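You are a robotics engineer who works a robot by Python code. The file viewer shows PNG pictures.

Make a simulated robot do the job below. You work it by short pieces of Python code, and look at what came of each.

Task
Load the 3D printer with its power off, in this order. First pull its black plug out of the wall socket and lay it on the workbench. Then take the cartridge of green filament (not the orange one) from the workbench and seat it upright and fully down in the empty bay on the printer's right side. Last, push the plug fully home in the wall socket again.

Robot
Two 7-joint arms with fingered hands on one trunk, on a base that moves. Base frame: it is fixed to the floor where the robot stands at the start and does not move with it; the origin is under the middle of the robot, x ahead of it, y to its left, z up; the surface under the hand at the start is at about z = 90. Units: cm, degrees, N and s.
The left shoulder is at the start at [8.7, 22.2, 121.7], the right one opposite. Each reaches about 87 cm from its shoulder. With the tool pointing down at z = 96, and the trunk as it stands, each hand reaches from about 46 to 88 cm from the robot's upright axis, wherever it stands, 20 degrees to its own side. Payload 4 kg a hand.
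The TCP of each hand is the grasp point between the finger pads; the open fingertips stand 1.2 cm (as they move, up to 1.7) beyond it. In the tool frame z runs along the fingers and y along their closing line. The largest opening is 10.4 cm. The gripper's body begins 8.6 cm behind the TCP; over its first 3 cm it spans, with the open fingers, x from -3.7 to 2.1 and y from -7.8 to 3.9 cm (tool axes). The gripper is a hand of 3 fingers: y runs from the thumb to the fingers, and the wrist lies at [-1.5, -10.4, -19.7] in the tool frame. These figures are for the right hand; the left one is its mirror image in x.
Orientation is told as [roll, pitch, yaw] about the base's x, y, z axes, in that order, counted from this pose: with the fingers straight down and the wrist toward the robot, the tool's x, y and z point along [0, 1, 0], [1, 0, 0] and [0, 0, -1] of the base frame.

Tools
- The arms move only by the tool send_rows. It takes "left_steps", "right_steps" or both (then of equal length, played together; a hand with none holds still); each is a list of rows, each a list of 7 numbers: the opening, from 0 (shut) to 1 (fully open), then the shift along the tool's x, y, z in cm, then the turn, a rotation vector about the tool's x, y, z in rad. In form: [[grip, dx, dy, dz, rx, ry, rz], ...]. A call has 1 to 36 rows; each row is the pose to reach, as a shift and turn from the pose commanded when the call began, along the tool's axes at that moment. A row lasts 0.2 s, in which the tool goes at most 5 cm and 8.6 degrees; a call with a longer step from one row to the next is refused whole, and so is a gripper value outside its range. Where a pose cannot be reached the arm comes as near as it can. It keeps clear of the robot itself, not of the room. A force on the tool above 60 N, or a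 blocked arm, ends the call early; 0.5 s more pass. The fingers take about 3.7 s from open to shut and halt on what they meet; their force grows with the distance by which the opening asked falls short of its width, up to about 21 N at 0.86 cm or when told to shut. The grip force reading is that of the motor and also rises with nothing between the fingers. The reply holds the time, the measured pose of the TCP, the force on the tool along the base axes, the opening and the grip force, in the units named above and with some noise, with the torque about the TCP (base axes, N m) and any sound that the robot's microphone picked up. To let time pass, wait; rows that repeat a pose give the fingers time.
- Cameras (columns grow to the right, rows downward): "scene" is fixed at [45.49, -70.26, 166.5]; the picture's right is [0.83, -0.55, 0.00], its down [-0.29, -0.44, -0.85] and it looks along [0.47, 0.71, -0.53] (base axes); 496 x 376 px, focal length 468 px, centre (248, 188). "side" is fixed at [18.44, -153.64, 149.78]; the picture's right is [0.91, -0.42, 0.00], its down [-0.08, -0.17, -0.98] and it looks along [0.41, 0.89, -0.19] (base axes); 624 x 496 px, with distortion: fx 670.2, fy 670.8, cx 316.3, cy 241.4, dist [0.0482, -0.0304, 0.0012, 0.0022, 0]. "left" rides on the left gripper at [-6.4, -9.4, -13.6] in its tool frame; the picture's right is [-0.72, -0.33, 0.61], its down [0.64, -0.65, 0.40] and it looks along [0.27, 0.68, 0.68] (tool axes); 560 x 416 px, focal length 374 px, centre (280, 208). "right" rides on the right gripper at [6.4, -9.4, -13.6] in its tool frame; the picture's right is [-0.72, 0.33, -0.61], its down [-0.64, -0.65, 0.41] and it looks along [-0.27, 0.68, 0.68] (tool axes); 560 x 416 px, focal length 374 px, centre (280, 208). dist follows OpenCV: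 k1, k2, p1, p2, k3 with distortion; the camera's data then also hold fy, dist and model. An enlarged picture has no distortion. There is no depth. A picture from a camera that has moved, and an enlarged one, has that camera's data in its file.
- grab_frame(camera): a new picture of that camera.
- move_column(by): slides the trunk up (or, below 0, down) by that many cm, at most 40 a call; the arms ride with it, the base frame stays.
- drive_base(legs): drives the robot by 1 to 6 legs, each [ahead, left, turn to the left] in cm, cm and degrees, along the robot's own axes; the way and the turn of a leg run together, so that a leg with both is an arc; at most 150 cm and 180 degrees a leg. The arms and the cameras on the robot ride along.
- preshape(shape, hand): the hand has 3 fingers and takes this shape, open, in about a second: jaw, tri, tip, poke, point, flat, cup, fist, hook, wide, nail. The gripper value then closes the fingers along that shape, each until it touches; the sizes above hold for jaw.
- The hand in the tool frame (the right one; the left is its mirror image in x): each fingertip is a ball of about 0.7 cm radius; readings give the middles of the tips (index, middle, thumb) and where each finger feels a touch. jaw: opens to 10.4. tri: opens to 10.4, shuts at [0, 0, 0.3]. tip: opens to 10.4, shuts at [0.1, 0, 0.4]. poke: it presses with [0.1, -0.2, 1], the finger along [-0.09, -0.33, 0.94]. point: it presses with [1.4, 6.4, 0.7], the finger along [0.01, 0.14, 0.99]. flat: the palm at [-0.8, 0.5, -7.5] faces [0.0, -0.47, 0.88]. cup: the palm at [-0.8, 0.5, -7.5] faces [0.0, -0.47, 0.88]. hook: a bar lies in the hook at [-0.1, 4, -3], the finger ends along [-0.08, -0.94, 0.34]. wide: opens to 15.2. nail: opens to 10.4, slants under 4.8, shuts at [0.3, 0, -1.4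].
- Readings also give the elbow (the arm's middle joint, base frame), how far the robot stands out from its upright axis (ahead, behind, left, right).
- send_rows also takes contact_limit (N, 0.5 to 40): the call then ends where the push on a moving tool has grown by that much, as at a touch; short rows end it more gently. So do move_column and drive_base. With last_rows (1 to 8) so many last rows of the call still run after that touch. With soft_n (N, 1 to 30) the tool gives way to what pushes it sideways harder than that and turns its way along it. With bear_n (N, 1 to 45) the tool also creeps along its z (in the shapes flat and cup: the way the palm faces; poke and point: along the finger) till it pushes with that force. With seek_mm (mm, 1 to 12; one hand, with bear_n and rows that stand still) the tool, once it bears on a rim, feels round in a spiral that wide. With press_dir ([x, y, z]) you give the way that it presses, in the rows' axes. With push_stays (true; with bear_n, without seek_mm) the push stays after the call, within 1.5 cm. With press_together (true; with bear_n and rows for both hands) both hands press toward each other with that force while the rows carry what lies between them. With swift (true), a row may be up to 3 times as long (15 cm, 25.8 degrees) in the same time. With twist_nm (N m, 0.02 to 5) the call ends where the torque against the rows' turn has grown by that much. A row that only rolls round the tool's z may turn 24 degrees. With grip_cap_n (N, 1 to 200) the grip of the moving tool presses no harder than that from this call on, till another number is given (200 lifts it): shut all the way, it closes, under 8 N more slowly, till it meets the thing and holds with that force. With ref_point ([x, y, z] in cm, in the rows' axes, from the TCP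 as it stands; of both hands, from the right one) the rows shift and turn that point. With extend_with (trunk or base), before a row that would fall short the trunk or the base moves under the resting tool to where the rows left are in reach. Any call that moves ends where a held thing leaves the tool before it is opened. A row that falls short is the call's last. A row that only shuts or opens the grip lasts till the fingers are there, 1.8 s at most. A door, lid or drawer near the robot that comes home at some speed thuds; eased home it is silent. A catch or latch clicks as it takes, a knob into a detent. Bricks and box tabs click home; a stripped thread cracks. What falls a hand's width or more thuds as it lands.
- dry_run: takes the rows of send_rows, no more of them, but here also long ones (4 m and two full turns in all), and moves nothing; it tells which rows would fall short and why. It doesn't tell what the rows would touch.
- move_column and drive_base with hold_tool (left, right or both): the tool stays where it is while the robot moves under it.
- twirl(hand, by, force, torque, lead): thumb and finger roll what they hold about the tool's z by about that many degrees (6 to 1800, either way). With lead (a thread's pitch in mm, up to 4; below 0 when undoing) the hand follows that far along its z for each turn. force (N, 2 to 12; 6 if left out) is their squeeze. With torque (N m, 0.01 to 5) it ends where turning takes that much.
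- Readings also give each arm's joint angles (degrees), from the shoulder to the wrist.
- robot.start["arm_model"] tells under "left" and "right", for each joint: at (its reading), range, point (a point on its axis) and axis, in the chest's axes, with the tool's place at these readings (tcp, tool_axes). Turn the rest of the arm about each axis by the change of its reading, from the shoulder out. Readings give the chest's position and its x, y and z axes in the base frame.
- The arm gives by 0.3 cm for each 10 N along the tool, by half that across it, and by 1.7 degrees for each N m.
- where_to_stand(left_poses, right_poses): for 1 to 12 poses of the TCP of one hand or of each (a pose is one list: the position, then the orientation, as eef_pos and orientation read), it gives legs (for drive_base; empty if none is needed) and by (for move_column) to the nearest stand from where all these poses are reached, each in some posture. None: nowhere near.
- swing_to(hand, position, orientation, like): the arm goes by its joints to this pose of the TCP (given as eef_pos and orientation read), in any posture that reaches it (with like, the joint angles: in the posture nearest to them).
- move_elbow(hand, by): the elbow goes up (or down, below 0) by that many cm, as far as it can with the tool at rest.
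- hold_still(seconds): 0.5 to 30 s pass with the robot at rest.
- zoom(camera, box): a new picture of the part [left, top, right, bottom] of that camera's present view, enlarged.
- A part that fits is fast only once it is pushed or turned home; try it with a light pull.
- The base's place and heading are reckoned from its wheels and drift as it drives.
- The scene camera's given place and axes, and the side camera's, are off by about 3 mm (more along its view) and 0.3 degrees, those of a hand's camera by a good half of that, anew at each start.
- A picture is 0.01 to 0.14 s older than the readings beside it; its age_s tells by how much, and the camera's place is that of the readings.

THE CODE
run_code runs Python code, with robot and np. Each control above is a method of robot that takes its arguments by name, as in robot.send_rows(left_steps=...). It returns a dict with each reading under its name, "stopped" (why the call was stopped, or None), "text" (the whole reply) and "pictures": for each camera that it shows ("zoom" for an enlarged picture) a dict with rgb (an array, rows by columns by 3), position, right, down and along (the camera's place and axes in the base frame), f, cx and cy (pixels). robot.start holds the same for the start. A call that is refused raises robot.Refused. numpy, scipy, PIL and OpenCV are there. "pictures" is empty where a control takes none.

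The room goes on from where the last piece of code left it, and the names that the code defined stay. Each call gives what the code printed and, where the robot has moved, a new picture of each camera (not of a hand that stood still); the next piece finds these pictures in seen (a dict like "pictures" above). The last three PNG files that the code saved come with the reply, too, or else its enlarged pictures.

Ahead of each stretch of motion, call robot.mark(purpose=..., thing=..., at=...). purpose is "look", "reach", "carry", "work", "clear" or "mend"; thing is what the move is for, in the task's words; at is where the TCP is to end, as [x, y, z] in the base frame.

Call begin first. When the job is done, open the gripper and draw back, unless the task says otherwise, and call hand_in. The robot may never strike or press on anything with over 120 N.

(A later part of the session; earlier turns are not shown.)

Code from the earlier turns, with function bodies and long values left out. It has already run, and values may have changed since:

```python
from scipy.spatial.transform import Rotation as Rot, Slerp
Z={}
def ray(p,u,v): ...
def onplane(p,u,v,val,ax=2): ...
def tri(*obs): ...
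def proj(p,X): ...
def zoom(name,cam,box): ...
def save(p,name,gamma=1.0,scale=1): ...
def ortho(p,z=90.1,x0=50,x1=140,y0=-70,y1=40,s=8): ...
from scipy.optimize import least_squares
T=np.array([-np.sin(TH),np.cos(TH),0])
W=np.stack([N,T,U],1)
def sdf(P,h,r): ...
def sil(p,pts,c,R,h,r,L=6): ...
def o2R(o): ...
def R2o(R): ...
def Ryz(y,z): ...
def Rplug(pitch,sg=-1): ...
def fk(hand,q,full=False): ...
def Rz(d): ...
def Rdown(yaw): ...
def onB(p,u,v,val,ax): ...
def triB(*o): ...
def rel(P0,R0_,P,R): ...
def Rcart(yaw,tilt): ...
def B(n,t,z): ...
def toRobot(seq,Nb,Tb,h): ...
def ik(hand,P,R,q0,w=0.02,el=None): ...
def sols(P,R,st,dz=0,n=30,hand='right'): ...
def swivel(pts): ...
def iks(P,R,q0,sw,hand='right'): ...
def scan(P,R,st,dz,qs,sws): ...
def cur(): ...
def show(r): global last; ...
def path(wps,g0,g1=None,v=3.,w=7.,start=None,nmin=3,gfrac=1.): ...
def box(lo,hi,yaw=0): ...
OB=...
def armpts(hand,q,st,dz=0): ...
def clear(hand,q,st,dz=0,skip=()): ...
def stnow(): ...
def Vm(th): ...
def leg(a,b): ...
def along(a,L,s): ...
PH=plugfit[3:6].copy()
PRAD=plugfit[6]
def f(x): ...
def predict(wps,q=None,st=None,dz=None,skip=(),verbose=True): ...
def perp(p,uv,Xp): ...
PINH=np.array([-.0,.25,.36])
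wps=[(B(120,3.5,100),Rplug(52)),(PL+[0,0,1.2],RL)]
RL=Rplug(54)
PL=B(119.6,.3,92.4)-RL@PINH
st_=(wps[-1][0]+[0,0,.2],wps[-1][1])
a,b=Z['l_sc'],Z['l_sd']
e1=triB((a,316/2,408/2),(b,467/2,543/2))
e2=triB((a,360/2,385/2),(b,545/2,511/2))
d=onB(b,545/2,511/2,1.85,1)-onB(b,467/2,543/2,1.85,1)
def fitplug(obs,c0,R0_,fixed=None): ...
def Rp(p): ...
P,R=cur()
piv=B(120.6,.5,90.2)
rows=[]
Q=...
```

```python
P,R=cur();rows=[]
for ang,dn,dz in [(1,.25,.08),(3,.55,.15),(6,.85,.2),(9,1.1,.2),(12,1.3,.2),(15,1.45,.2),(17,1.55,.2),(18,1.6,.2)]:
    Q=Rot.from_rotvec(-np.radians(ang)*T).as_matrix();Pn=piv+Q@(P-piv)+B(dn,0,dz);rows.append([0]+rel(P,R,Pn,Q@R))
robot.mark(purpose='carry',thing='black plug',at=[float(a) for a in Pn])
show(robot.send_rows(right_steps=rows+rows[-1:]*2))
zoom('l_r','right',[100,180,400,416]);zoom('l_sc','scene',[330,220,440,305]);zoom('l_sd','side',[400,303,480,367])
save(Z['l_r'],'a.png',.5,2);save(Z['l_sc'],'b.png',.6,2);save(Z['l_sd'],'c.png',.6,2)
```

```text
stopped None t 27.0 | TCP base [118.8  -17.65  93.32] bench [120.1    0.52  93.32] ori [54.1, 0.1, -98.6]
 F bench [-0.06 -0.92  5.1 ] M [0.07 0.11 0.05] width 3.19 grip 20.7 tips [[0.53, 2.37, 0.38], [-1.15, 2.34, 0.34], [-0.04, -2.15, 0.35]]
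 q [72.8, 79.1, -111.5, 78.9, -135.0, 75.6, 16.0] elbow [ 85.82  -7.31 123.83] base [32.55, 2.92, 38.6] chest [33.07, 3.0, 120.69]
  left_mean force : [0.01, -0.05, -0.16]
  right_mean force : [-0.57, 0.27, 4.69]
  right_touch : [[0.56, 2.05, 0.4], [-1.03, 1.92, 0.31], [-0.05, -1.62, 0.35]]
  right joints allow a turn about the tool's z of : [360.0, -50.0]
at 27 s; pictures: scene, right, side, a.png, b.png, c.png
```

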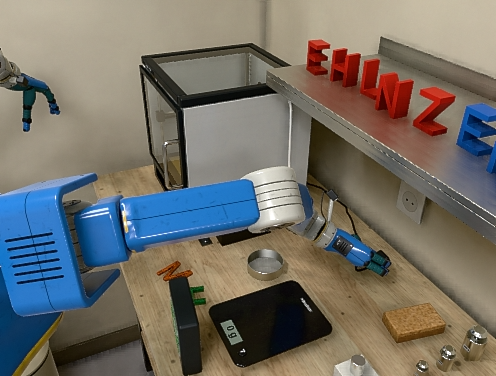

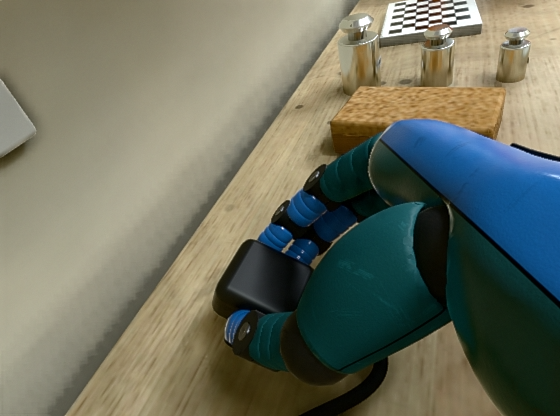

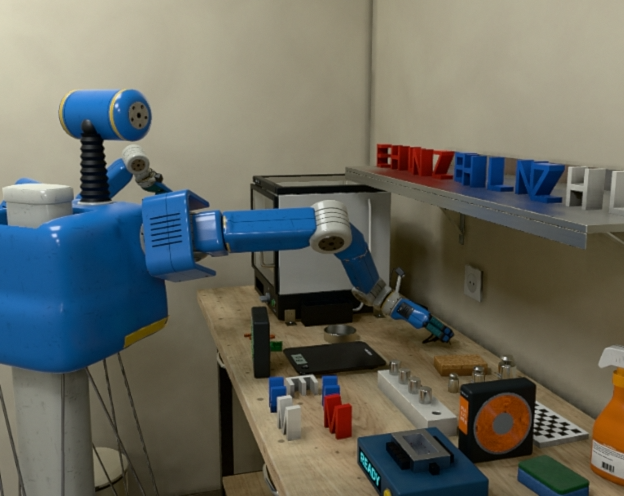

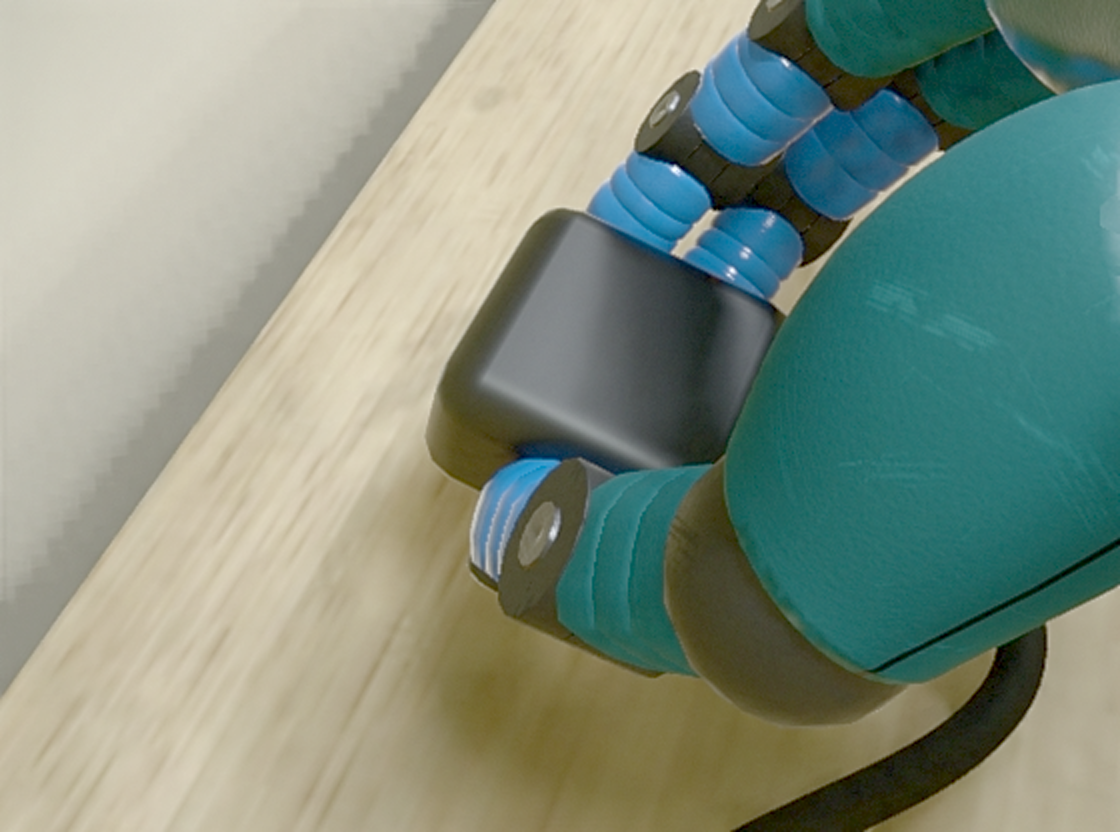

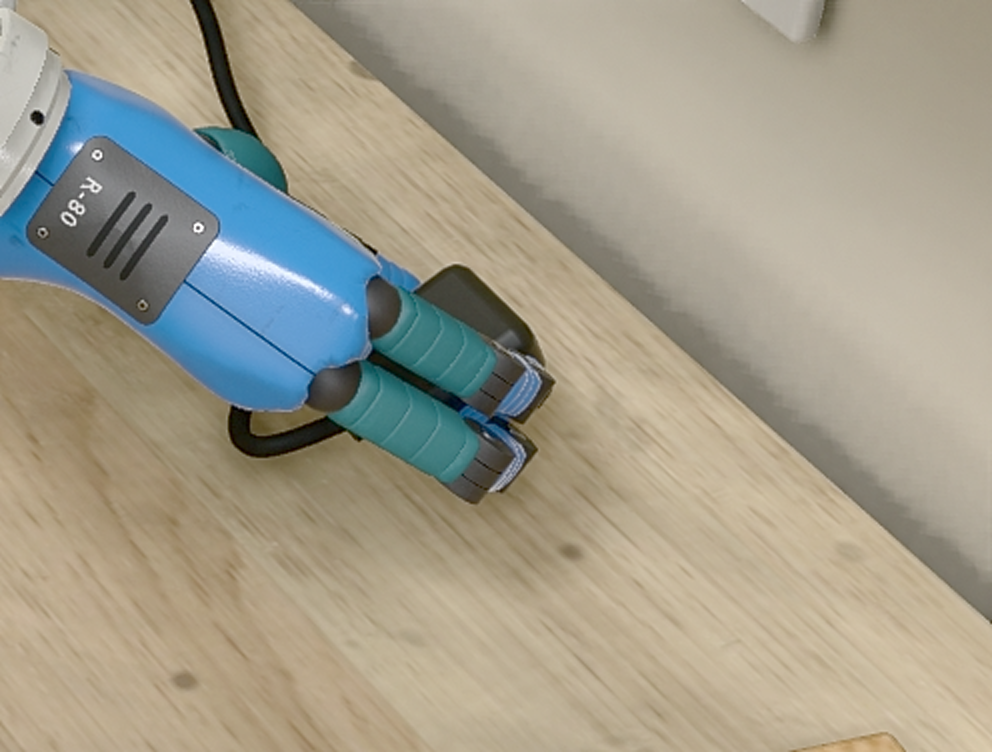

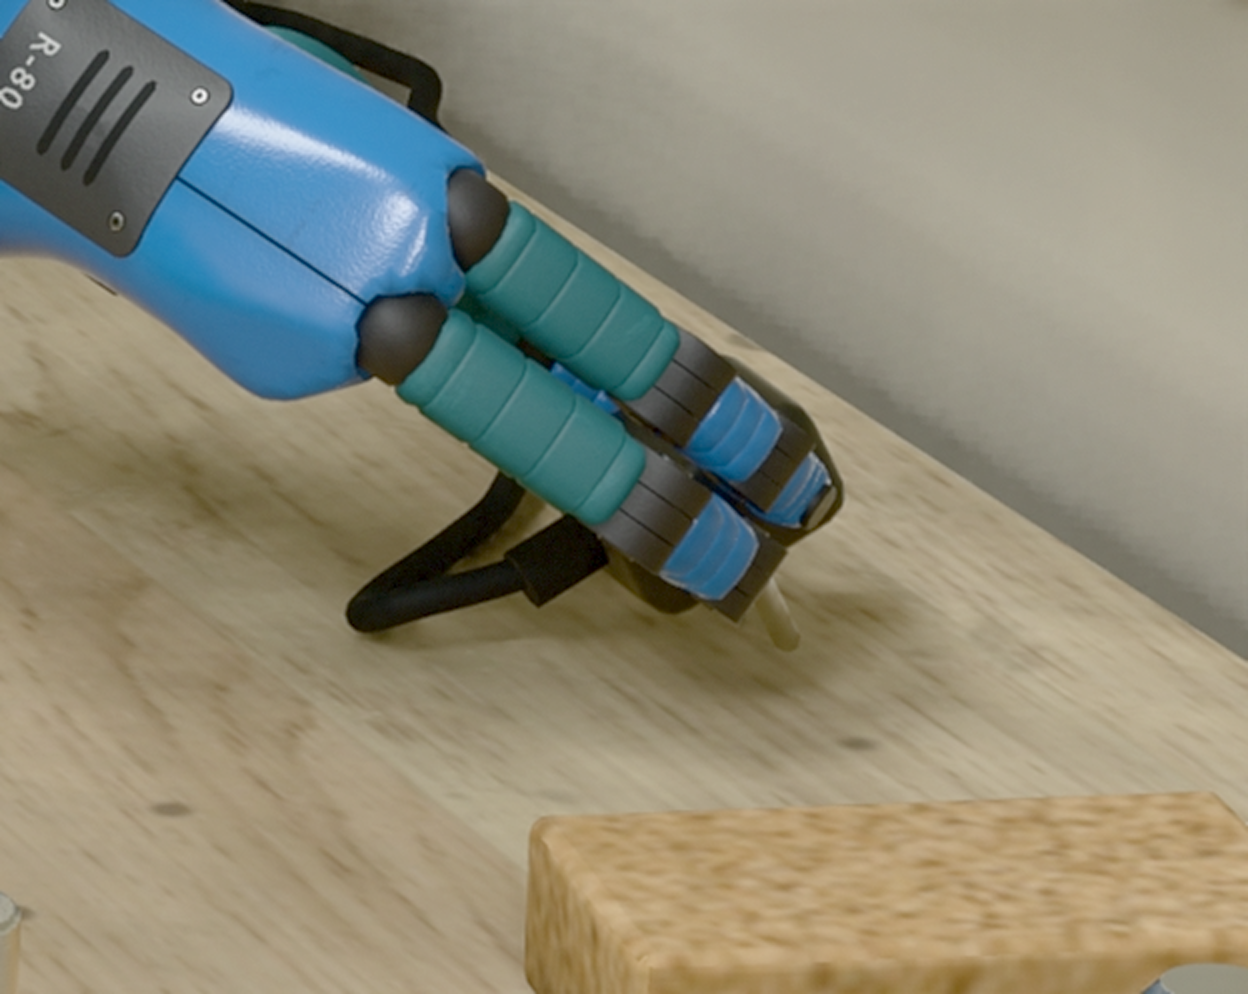

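```python
b=Z['l_sd']
print('relief',onB(b,522/2,578/2,1.8,1),onB(b,590/2,537/2,1.8,1),'pin',onB(b,791/2,648/2,.85,1))
print('bend',triB((Z['l_sc'],243/2,443/2),(b,362/2,615/2)))
zoom('c_sc','scene',[295,165,425,285]);zoom('c_sd','side',[375,275,485,363]);g=robot.grab_frame(camera='right')
save(Z['c_sc'],'a.png',.7,2);save(Z['c_sd'],'b.png',.6,2);save(g['pictures']['right'],'c.png',.6,2)
```

```text
relief [116.67   1.8   91.27] [117.9    1.8   91.87] pin [121.2    0.85  89.92]
bend (array([114.65,   3.53,  90.25]), [0.05, 0.05])
at 28 s; pictures: a.png, b.png, c.png
```

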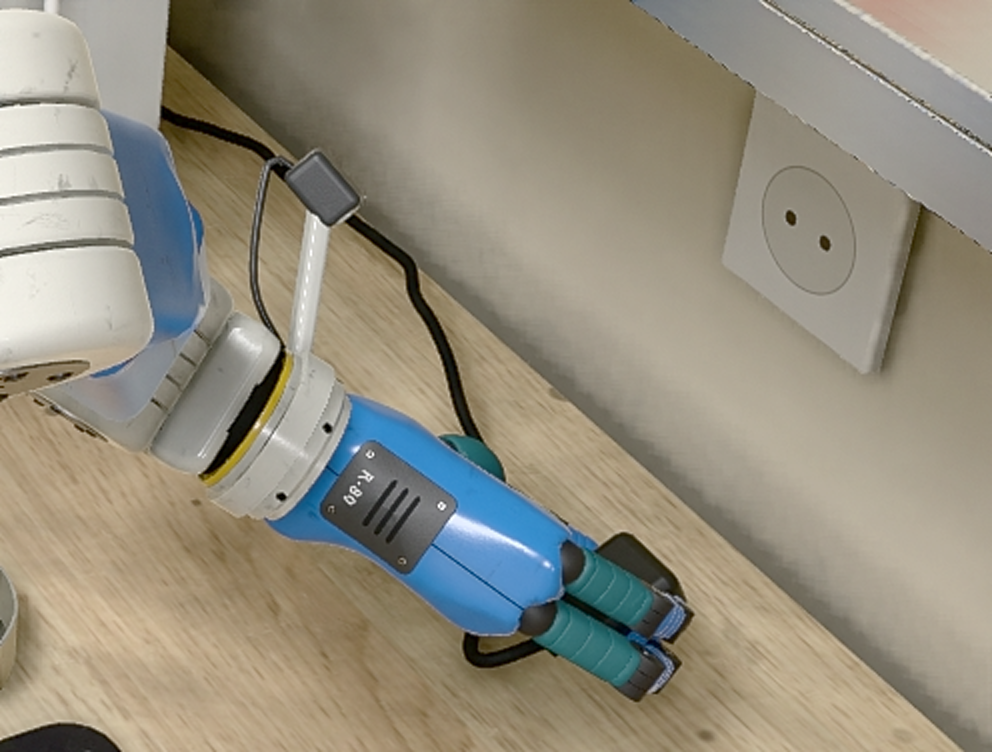

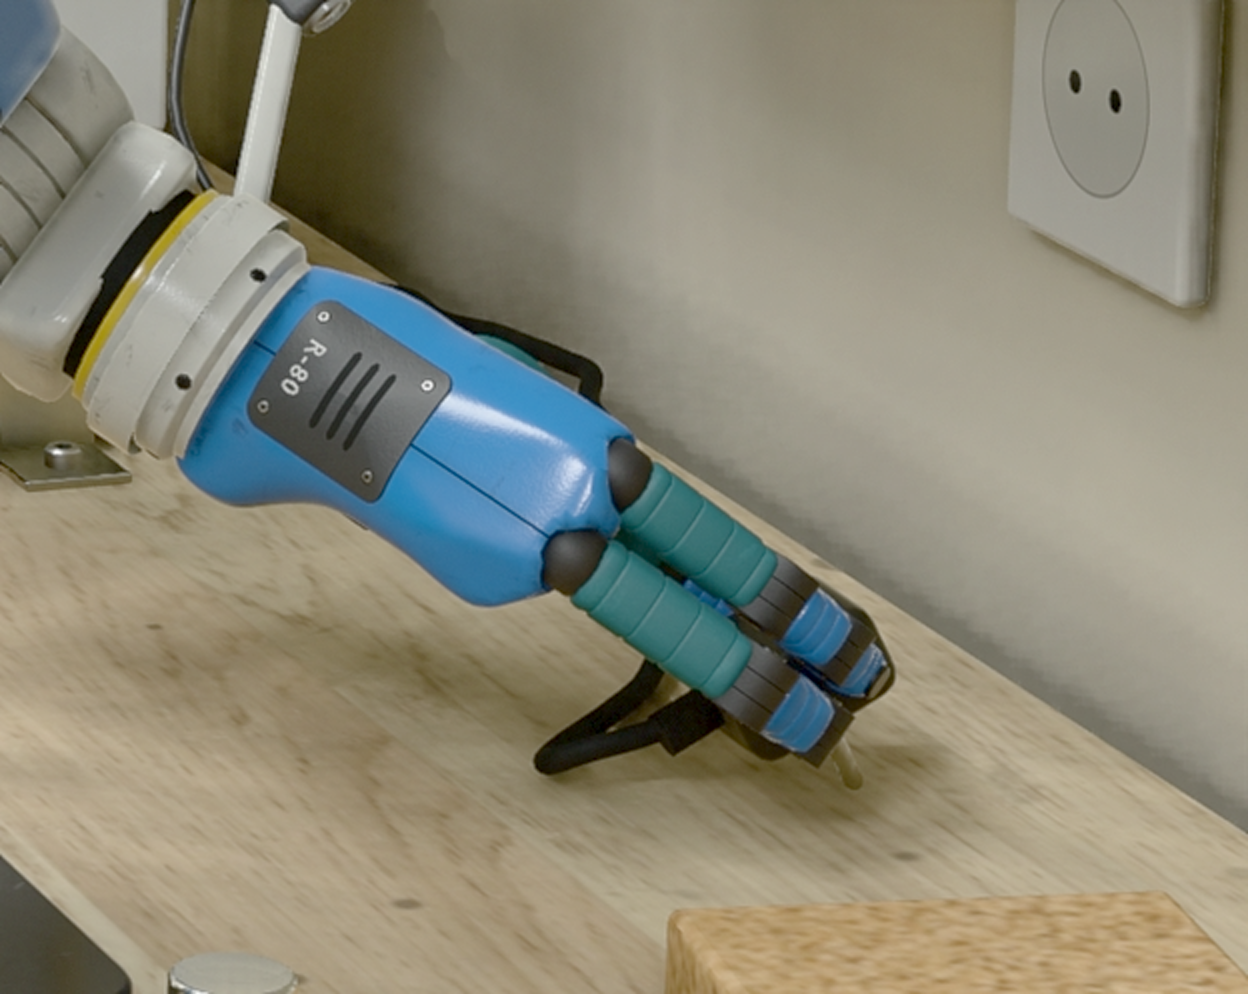

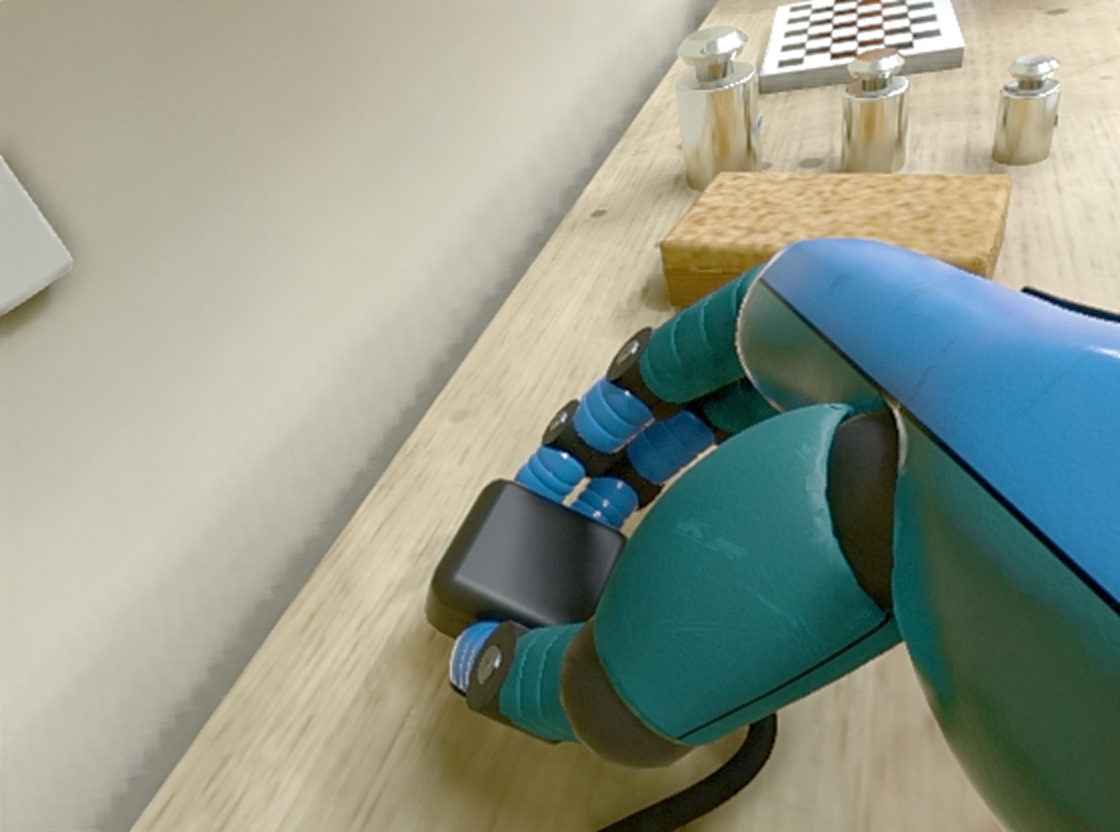

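```python
robot.mark(purpose='carry',thing='black plug',at=[float(a) for a in cur()[0]])
show(robot.send_rows(right_steps=[[0,0,0,0,0,0,0]]*4,grip_cap_n=2))
zoom('l_r','right',[100,180,400,416]);zoom('l_sc','scene',[330,220,440,305]);zoom('l_sd','side',[400,303,480,367])
save(Z['l_r'],'a.png',.5,2);save(Z['l_sc'],'b.png',.6,2);save(Z['l_sd'],'c.png',.6,2)
```

```text
stopped None t 29.1 | TCP base [118.84 -17.61  93.28] bench [120.14   0.57  93.28] ori [54.4, 0.2, -98.6]
 F bench [0.68 0.81 3.8 ] M [ 0.04 -0.04 -0.03] width 3.31 grip 2.4 tips [[0.63, 2.65, 0.44], [-1.14, 2.51, 0.24], [0.14, -2.29, 0.32]]
 q [72.8, 79.0, -111.6, 78.9, -135.1, 75.8, 16.4] elbow [ 85.87  -7.24 123.84] base [32.55, 2.92, 38.6] chest [33.09, 2.9, 120.7]
  left_mean force : [0.15, 0.09, 0.11]
  right_mean force : [0.42, 0.3, 4.67]
  right_touch : [[0.68, 2.01, 0.32], [-1.08, 1.93, 0.39], [0.09, -1.59, 0.21]]
  right joints allow a turn about the tool's z of : [360.0, -50.0]
at 29 s; pictures: scene, side, a.png, b.png, c.png
```

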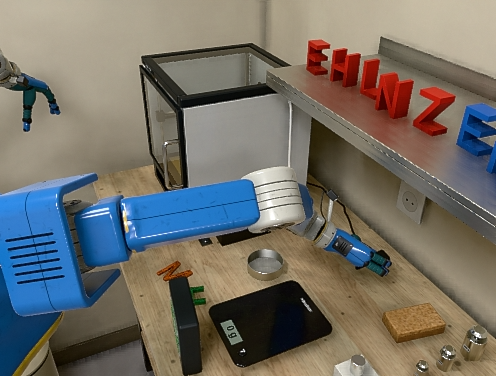

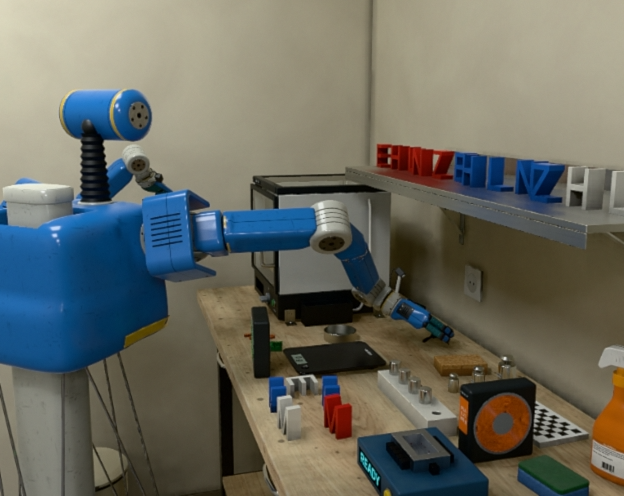

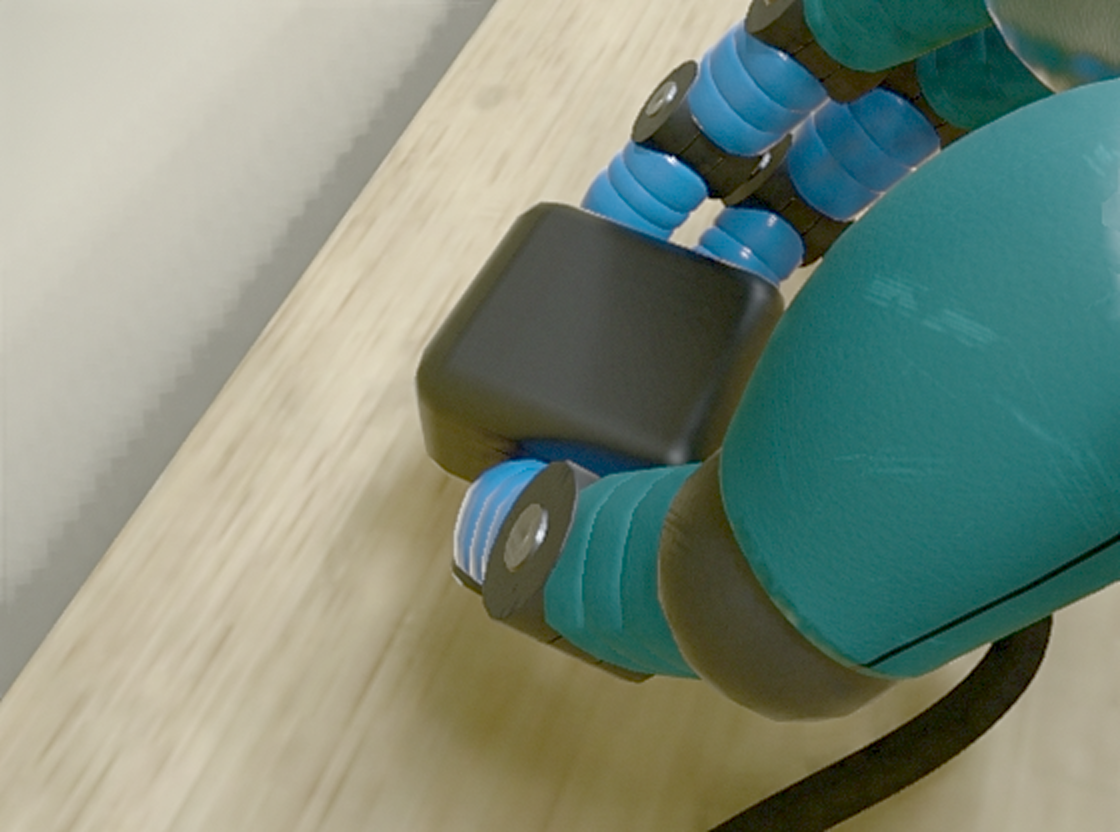

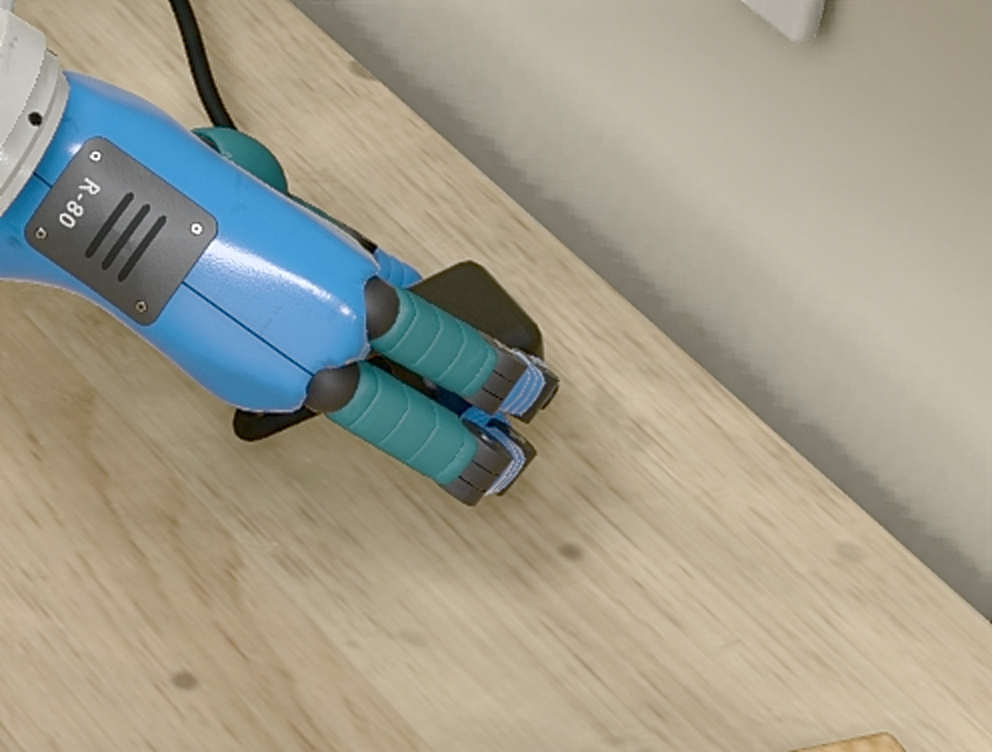

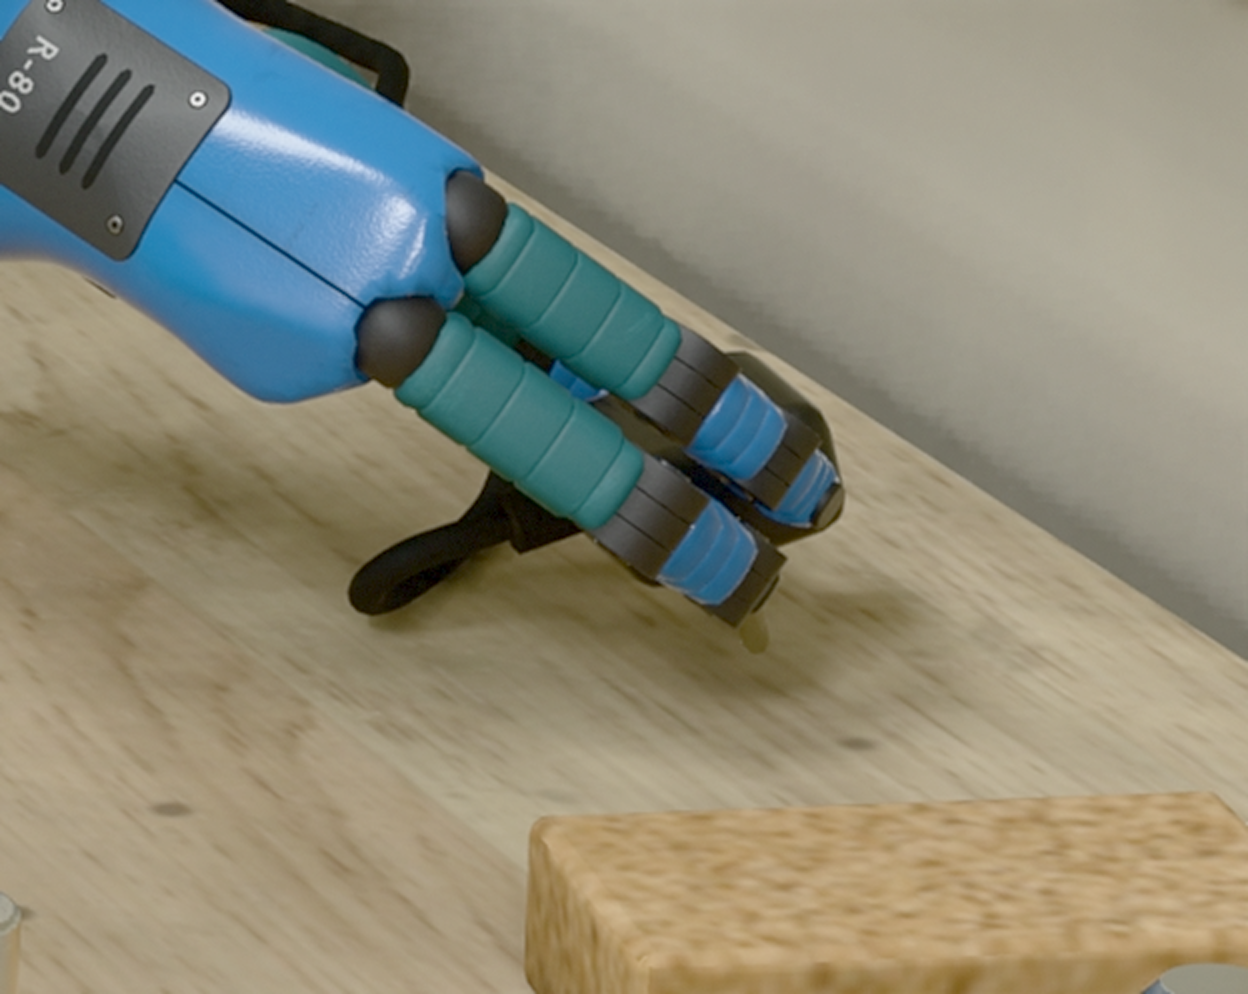

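```python
robot.mark(purpose='clear',thing='black plug',at=[float(a) for a in cur()[0]])
show(robot.send_rows(right_steps=[[g,0,0,0,0,0,0] for g in (.35,.40,.40,.40)]))
zoom('l_r','right',[100,180,400,416]);zoom('l_sc','scene',[330,220,440,305]);zoom('l_sd','side',[400,303,480,367])
save(Z['l_r'],'a.png',.5,2);save(Z['l_sc'],'b.png',.6,2);save(Z['l_sd'],'c.png',.6,2)
```

```text
stopped None t 30.6 | TCP base [118.91 -17.52  93.  ] bench [120.19   0.67  93.  ] ori [54.1, 0.1, -98.5]
 F bench [-0.43  0.14  0.3 ] M [ 0.01 -0.02 -0.01] width 4.0 grip 0.0 tips [[0.67, 2.87, 0.43], [-1.12, 2.76, 0.33], [0.11, -2.81, 0.29]]
 q [72.7, 78.9, -111.6, 78.9, -135.1, 75.8, 16.3] elbow [ 85.87  -7.24 123.84] base [32.55, 2.92, 38.6] chest [33.36, 2.86, 120.55]
  left_mean force : [-0.05, 0.02, -0.06]
  right_mean force : [0.49, -0.02, 0.7]
  right joints allow a turn about the tool's z of : [360.0, -50.0]
at 31 s; pictures: scene, right, side, a.png, b.png, c.png
```

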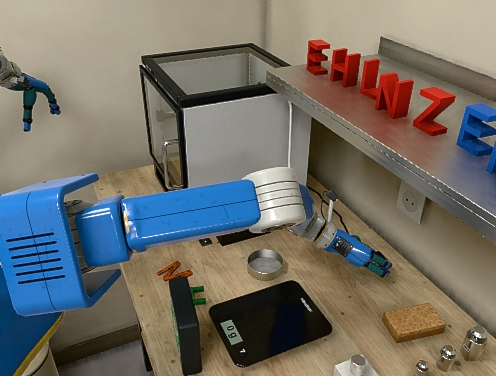

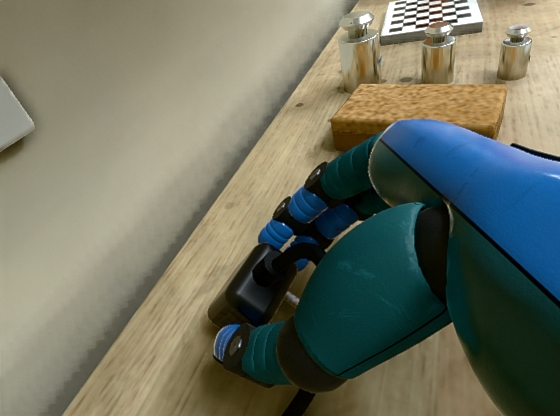

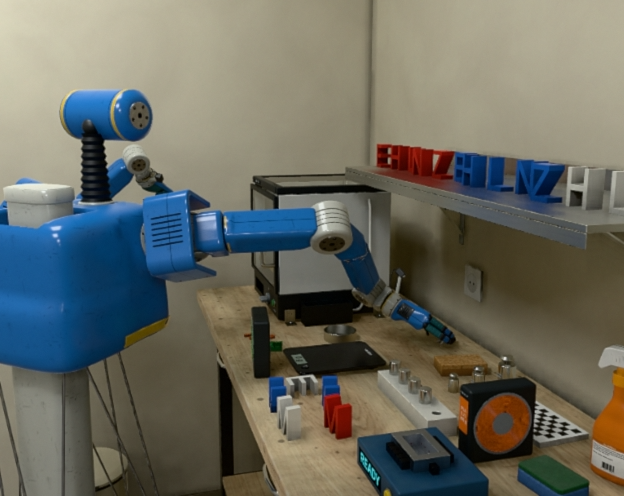

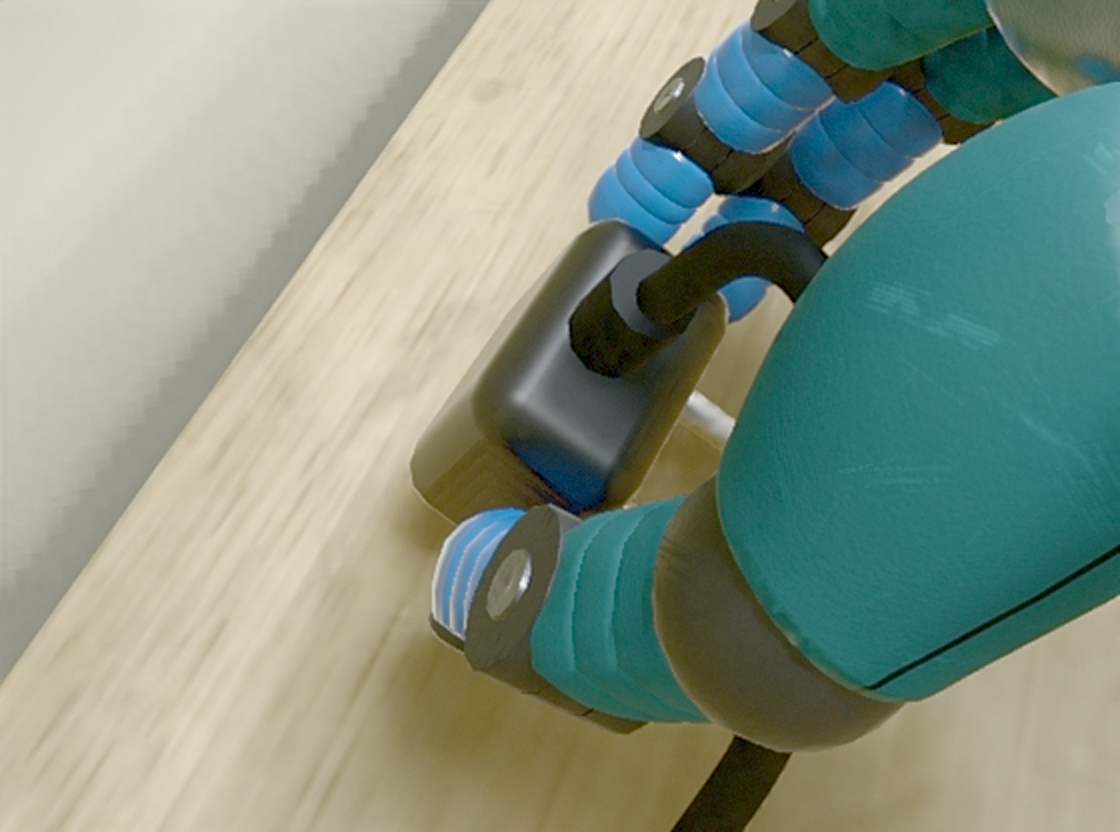

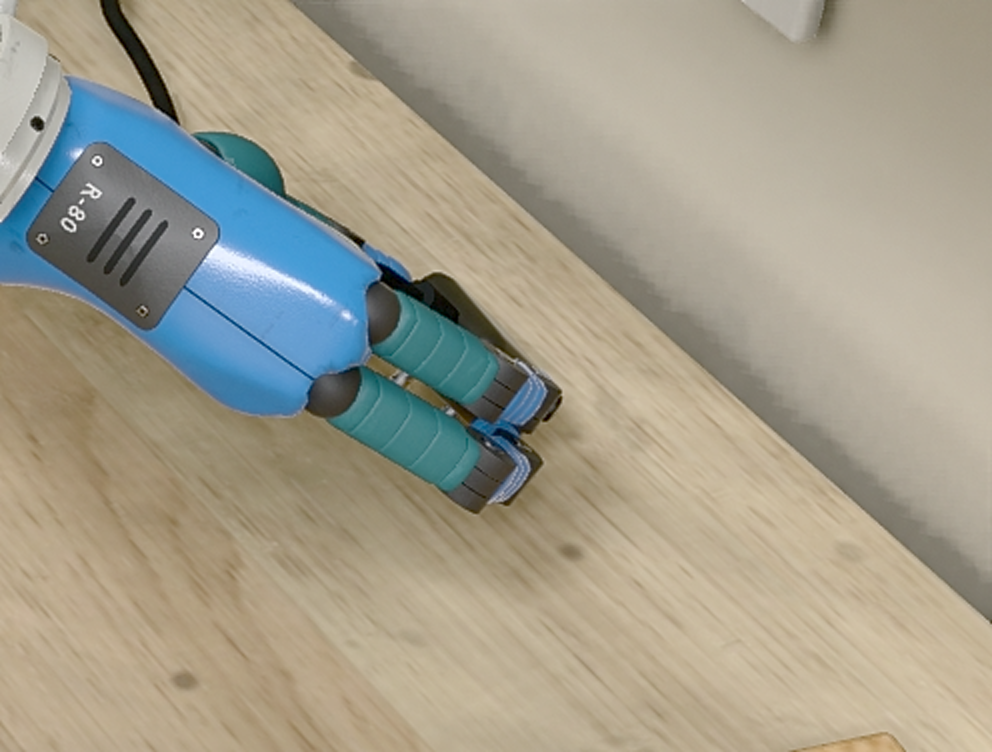

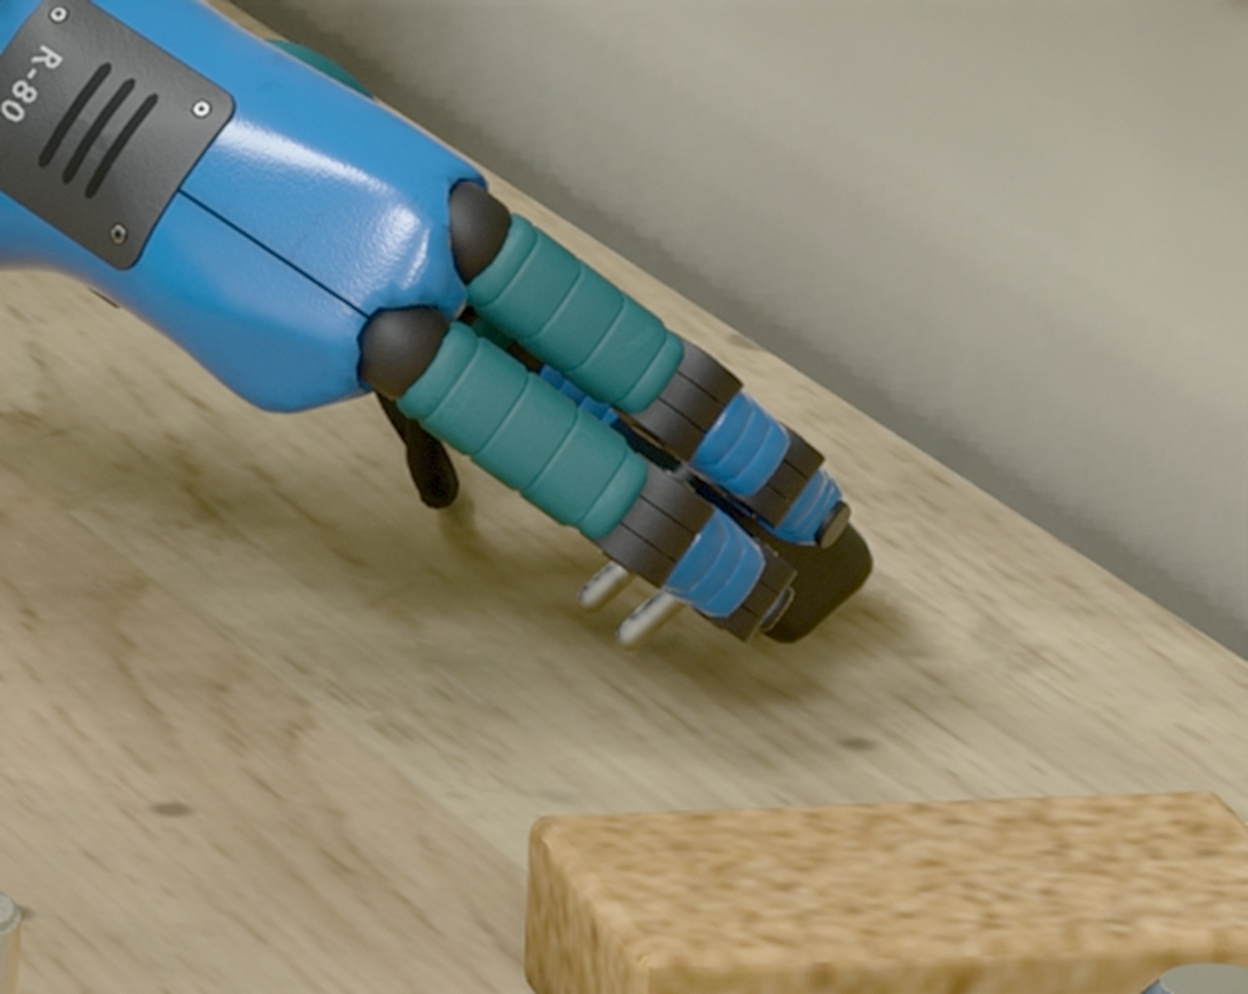

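```python
def fitplug(obs,c0,R0_,extra=None,verbose=True):
    def f(x):
        R=Rot.from_rotvec(x[3:6]/3).as_matrix()@R0_;c=c0+x[:3]
        out=[sil(p,np.array(o)/2,c+off,R,PH,PRAD) for p,o,off in obs]+[x[3:6]*.01]
        if extra: out.append(extra(c,R))
        return np.concatenate(out)
    def J(x):
        return np.stack([(f(x+e*.01)-f(x-e*.01))/.02 for e in np.eye(6)],1)
    s=least_squares(f,np.zeros(6),jac=J);R=Rot.from_rotvec(s.x[3:]/3).as_matrix()@R0_;c=c0+s.x[:3]
    Rb=W.T@R
    if verbose: print('plug',c@W,'yaw,roll,pitch',Rot.from_matrix(Rb).as_euler('ZXY',degrees=True),'res',np.abs(s.fun).max(),s.fun.std())
    return c,R
c,Rq=fitplug([(Z['l_r'],[(585,232),(610,220),(635,228),(660,246),(722,305),(722,338),(680,415),(630,495),(605,515),(450,519),(415,485),(411,462),(425,425),(470,362),(530,290)],0)],B(120.5,.45,92.2),Rp(137))
def Rgr(p,psi): return Rz(psi)@Rplug(p)
for psi,n in [(45,112),(60,115),(75,117)]:
  for st in [(32,8,48),(33,6,62)]:
    print(psi,n,st);scan(B(n,0,92.4),Rgr(142,psi),st,0,[70,70,-100,60,-90,90,-140],[90,70,50,30])
```

```text
plug [121.01   0.52  92.21] yaw,roll,pitch [ -4.46   3.55 136.93] res 0.030307575658569563 0.01722391826569252
45 112 (32, 8, 48)
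   sw 90 [  64.37   46.7   -88.17   10.71 -121.05   99.81 -128.57] [ 84.48   8.76 114.01] 0.55
   sw 70 [  64.52   46.75  -89.67   10.8  -119.61   99.72 -128.46] [ 84.49   8.74 114.02] 0.55
   sw 50 [  66.32   46.58 -107.7    10.97 -102.36   98.17 -127.76] [ 84.51   8.73 114.09] 0.55
   sw 30 [  68.24   45.67 -129.2    11.02  -81.78   96.15 -127.63] [ 84.51   8.76 114.15] 0.56
45 112 (33, 6, 62)
   sw 90 [  35.02   70.1   -39.75   41.41 -144.47  113.07 -122.53] [ 87.97   2.1  113.52] 0.0
   sw 70 [  44.13   74.55  -65.99   41.86 -123.97  107.88 -117.07] [ 88.6    2.78 116.48] 0.0
   sw 50 [  56.61   75.79  -95.38   42.02 -104.67  101.06 -113.87] [ 88.92   4.51 119.18] 0.0
   sw 30 [  68.23   73.23 -123.97   41.69  -86.05   93.64 -113.21] [ 88.86   7.02 121.14] 0.0
60 115 (32, 8, 48)
   sw 90 [  56.76   53.43  -59.44   28.96 -150.38   98.32 -133.21] [ 85.43   3.97 113.79] 0.0
   sw 70 [  62.41   55.15  -82.26   29.14 -130.6    95.06 -129.19] [ 85.8    4.41 115.58] 0.0
   sw 50 [  68.48   54.79 -105.39   29.09 -111.15   90.59 -126.53] [ 85.92   5.44 117.16] 0.0
   sw 30 [  73.74   52.45 -127.94   28.85  -91.84   85.56 -125.55] [ 85.8   6.9 118.3] 0.0
60 115 (33, 6, 62)
   sw 90 [  29.83   72.23  -35.82   50.18 -150.07  105.73 -128.98] [ 87.8   -0.14 113.48] 0.0
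   sw 70 [  40.99   77.95  -63.47   50.74 -130.58  100.2  -122.06] [ 88.62   0.75 117.22] 0.0
   sw 50 [  57.52   79.57  -96.28   50.95 -112.27   92.51 -117.32] [ 89.02   2.97 120.66] 0.0
   sw 30 [  72.54   76.15 -127.66   50.51  -94.49   83.8  -115.29] [ 88.93   6.17 123.15] 0.0
75 117 (32, 8, 48)
   sw 90 [  49.3    61.43  -54.72   48.35 -154.55   94.36 -136.27] [ 85.65  -1.68 113.69] 0.0
   sw 70 [  59.6    64.69  -80.49   48.65 -136.22   89.57 -129.29] [ 86.41  -0.78 117.28] 0.0
   sw 50 [  71.1    64.1  -107.32   48.58 -118.5    82.78 -124.11] [ 86.71   1.31 120.47] 0.0
   sw 30 [  80.53   59.87 -132.34   48.21 -100.91   74.85 -121.26] [ 86.51   4.26 122.77] 0.0
75 117 (33, 6, 62)
   sw 90 [  20.27   74.99  -28.06   61.85 -154.93   98.61 -134.37] [ 87.22  -3.74 113.41] 0.0
   sw 70 [  33.49   82.82  -56.99   62.57 -137.13   92.77 -125.58] [ 88.29  -2.6  118.14] 0.0
   sw 50 [  57.25   85.44  -96.32   62.96 -120.75   84.21 -118.65] [ 88.87   0.26 122.54] 0.0
   sw 30 [  78.38   80.77 -133.07   62.31 -104.85   74.15 -114.4 ] [ 88.84   4.37 125.73] 0.0
at 31 s; pictures: none, as the robot has not moved
```

```python
R36=Rplug(36);Pg=B(120.85,.45,92.7);cin=np.array([-.22,.1,.37])
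def tcp_for(c,R): return c-R@cin
cz=(Pg+R36@cin)[2]
wps=[(Pg+[0,0,.8],R36),(tcp_for(B(118,0,cz+1.2),Rgr(36,34)),Rgr(36,34)),(tcp_for(B(116,-.5,cz+.8),Rgr(36,66)),Rgr(36,66)),(tcp_for(B(116,-.5,cz+.15),Rgr(36,68)),Rgr(36,68))]
predict([(Pg,R36)]+wps,skip=('bench',))
print(robot.dry_run(right_steps=[[0]+rel(*cur(),*w) for w in wps])['text'])
```

```text
[120.85   0.45  92.7 ] [  72.   78. -111.   76. -134.   74.   15.] err 0.0 sw 48 (2.1, 'clutter', 'finger')
[120.85   0.45  93.5 ] [  73.   79. -111.   77. -134.   75.   14.] err 0.0 sw 49 (2.1, 'clutter', 'finger')
[117.8   -0.01  93.9 ] [  33.   99.  -70.   97. -164.   52.    5.] err 0.35 sw 55 (0.5, 'clutter', 'finger')
[115.84  -0.61  93.5 ] [ -25.   76.    8.   87. -142.   16.  -68.] err 1.07 sw 86 (-3.7, 'clutter', 'wrist')
[115.84  -0.62  92.85] [ -25.   79.    5.   85. -140.   12.  -68.] err 0.0 sw 82 (-4.4, 'clutter', 'wrist')
right hand would fall short: row 2, 3, 4 (row 2: joint 5 at its end (1 is at the shoulder); short by 0.3 cm and 3.0 degrees; another posture of the arm reaches the last pose; with extend_with the robot looks for a place from which the rows are in reach)
right fingertips at the last pose, as now bent (base frame): [[117.1, -19.1, 93.1], [116.6, -19.9, 91.7], [112.1, -16.5, 92.8]]
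at 31 s; pictures: scene, side
```

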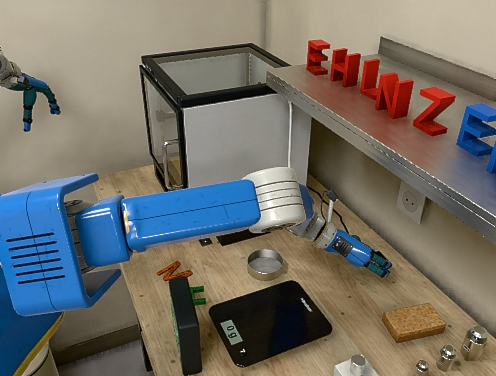

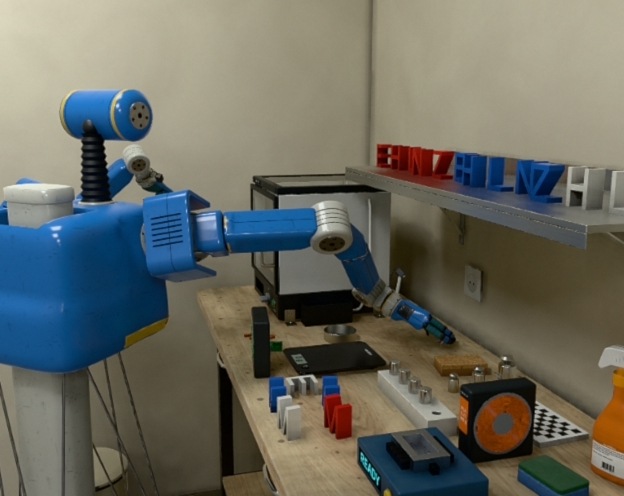

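```python
OB['clutter']=box([66,-70,90],[100,-16,98]);OB['cork']=box([108,-19,90],[123,-10.5,92.7]);OB['weights']=box([105,-30,90],[126,-21,98.5]);OB['letters']=box([66,-40,90],[86,-11,96])
cplug=B(121.02,.36,92.32)
for hp in (50,60,68):
    wps=[(tcp_for(cplug,Rgr(hp,0)),Rgr(hp,0)),(tcp_for(cplug+[0,0,.8],Rgr(hp,0)),Rgr(hp,0)),(tcp_for(B(118.5,0,93.5),Rgr(hp,34)),Rgr(hp,34)),(tcp_for(B(116.5,-.5,93.1),Rgr(hp,68)),Rgr(hp,68)),(tcp_for(B(116.5,-.5,92.45),Rgr(hp,70)),Rgr(hp,70))]
    print(hp);predict(wps,skip=('bench',))
    print(robot.dry_run(right_steps=[[0]+rel(*cur(),*w) for w in wps])['text'])
```

```text
50
[120.95   0.46  92.74] [  74.   78. -109.   70. -121.   73.   -5.] err 0.0 sw 51 (4.2, 'cork', 'finger')
[120.95   0.46  93.54] [  75.   79. -109.   70. -121.   73.   -6.] err 0.0 sw 52 (4.4, 'cork', 'finger')
[118.39   0.04  93.92] [  74.   98. -112.   92. -144.   48.  -13.] err 0.0 sw 50 (4.2, 'cork', 'finger')
[116.38  -0.53  93.52] [  33.  106.  -75.   89. -164.   11.  -21.] err 0.09 sw 47 (4.0, 'cork', 'finger')
[116.38  -0.53  92.87] [  19.  104.  -61.   87. -164.    9.  -23.] err 0.03 sw 48 (3.7, 'cork', 'wrist')
every row is in reach
right fingertips at the last pose, as now bent (base frame): [[117.7, -19.0, 93.0], [117.1, -20.1, 91.9], [112.5, -16.6, 92.7]]
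60
[121.03   0.46  92.75] [  74.   76. -106.   61. -111.   74.  -21.] err 0.0 sw 53 (4.2, 'cork', 'finger')
[121.03   0.46  93.55] [  75.   77. -106.   62. -111.   75.  -21.] err 0.0 sw 53 (4.4, 'cork', 'finger')
[118.45   0.09  93.93] [  75.   96. -109.   87. -129.   52.  -32.] err 0.0 sw 53 (4.3, 'cork', 'finger')
[116.41  -0.46  93.53] [  73.  105. -113.   88. -132.   18.  -57.] err 0.0 sw 48 (4.7, 'cork', 'finger')
[116.41  -0.46  92.88] [  72.  104. -114.   87. -132.   15.  -57.] err 0.0 sw 47 (4.8, 'cork', 'finger')
every row is in reach
right fingertips at the last pose, as now bent (base frame): [[117.8, -18.9, 92.8], [117.1, -20.2, 92.0], [112.5, -16.6, 92.7]]
68
[121.09   0.46  92.75] [  73.   73. -104.   52. -104.   77.  -34.] err 0.0 sw 54 (4.2, 'cork', 'finger')
[121.09   0.46  93.55] [  74.   73. -104.   53. -104.   77.  -34.] err 0.0 sw 54 (4.4, 'cork', 'finger')
[118.5    0.12  93.93] [  75.   93. -106.   82. -120.   57.  -45.] err 0.0 sw 55 (4.3, 'cork', 'finger')
[116.43  -0.4   93.53] [  73.  103. -109.   87. -120.   27.  -73.] err 0.0 sw 51 (4.9, 'cork', 'finger')
[116.43  -0.4   92.88] [  72.  103. -110.   86. -119.   24.  -75.] err 0.0 sw 50 (5.4, 'cork', 'finger')
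every row is in reach
right fingertips at the last pose, as now bent (base frame): [[117.8, -18.8, 92.7], [117.0, -20.2, 92.1], [112.6, -16.5, 92.6]]
at 31 s; pictures: scene, side
```

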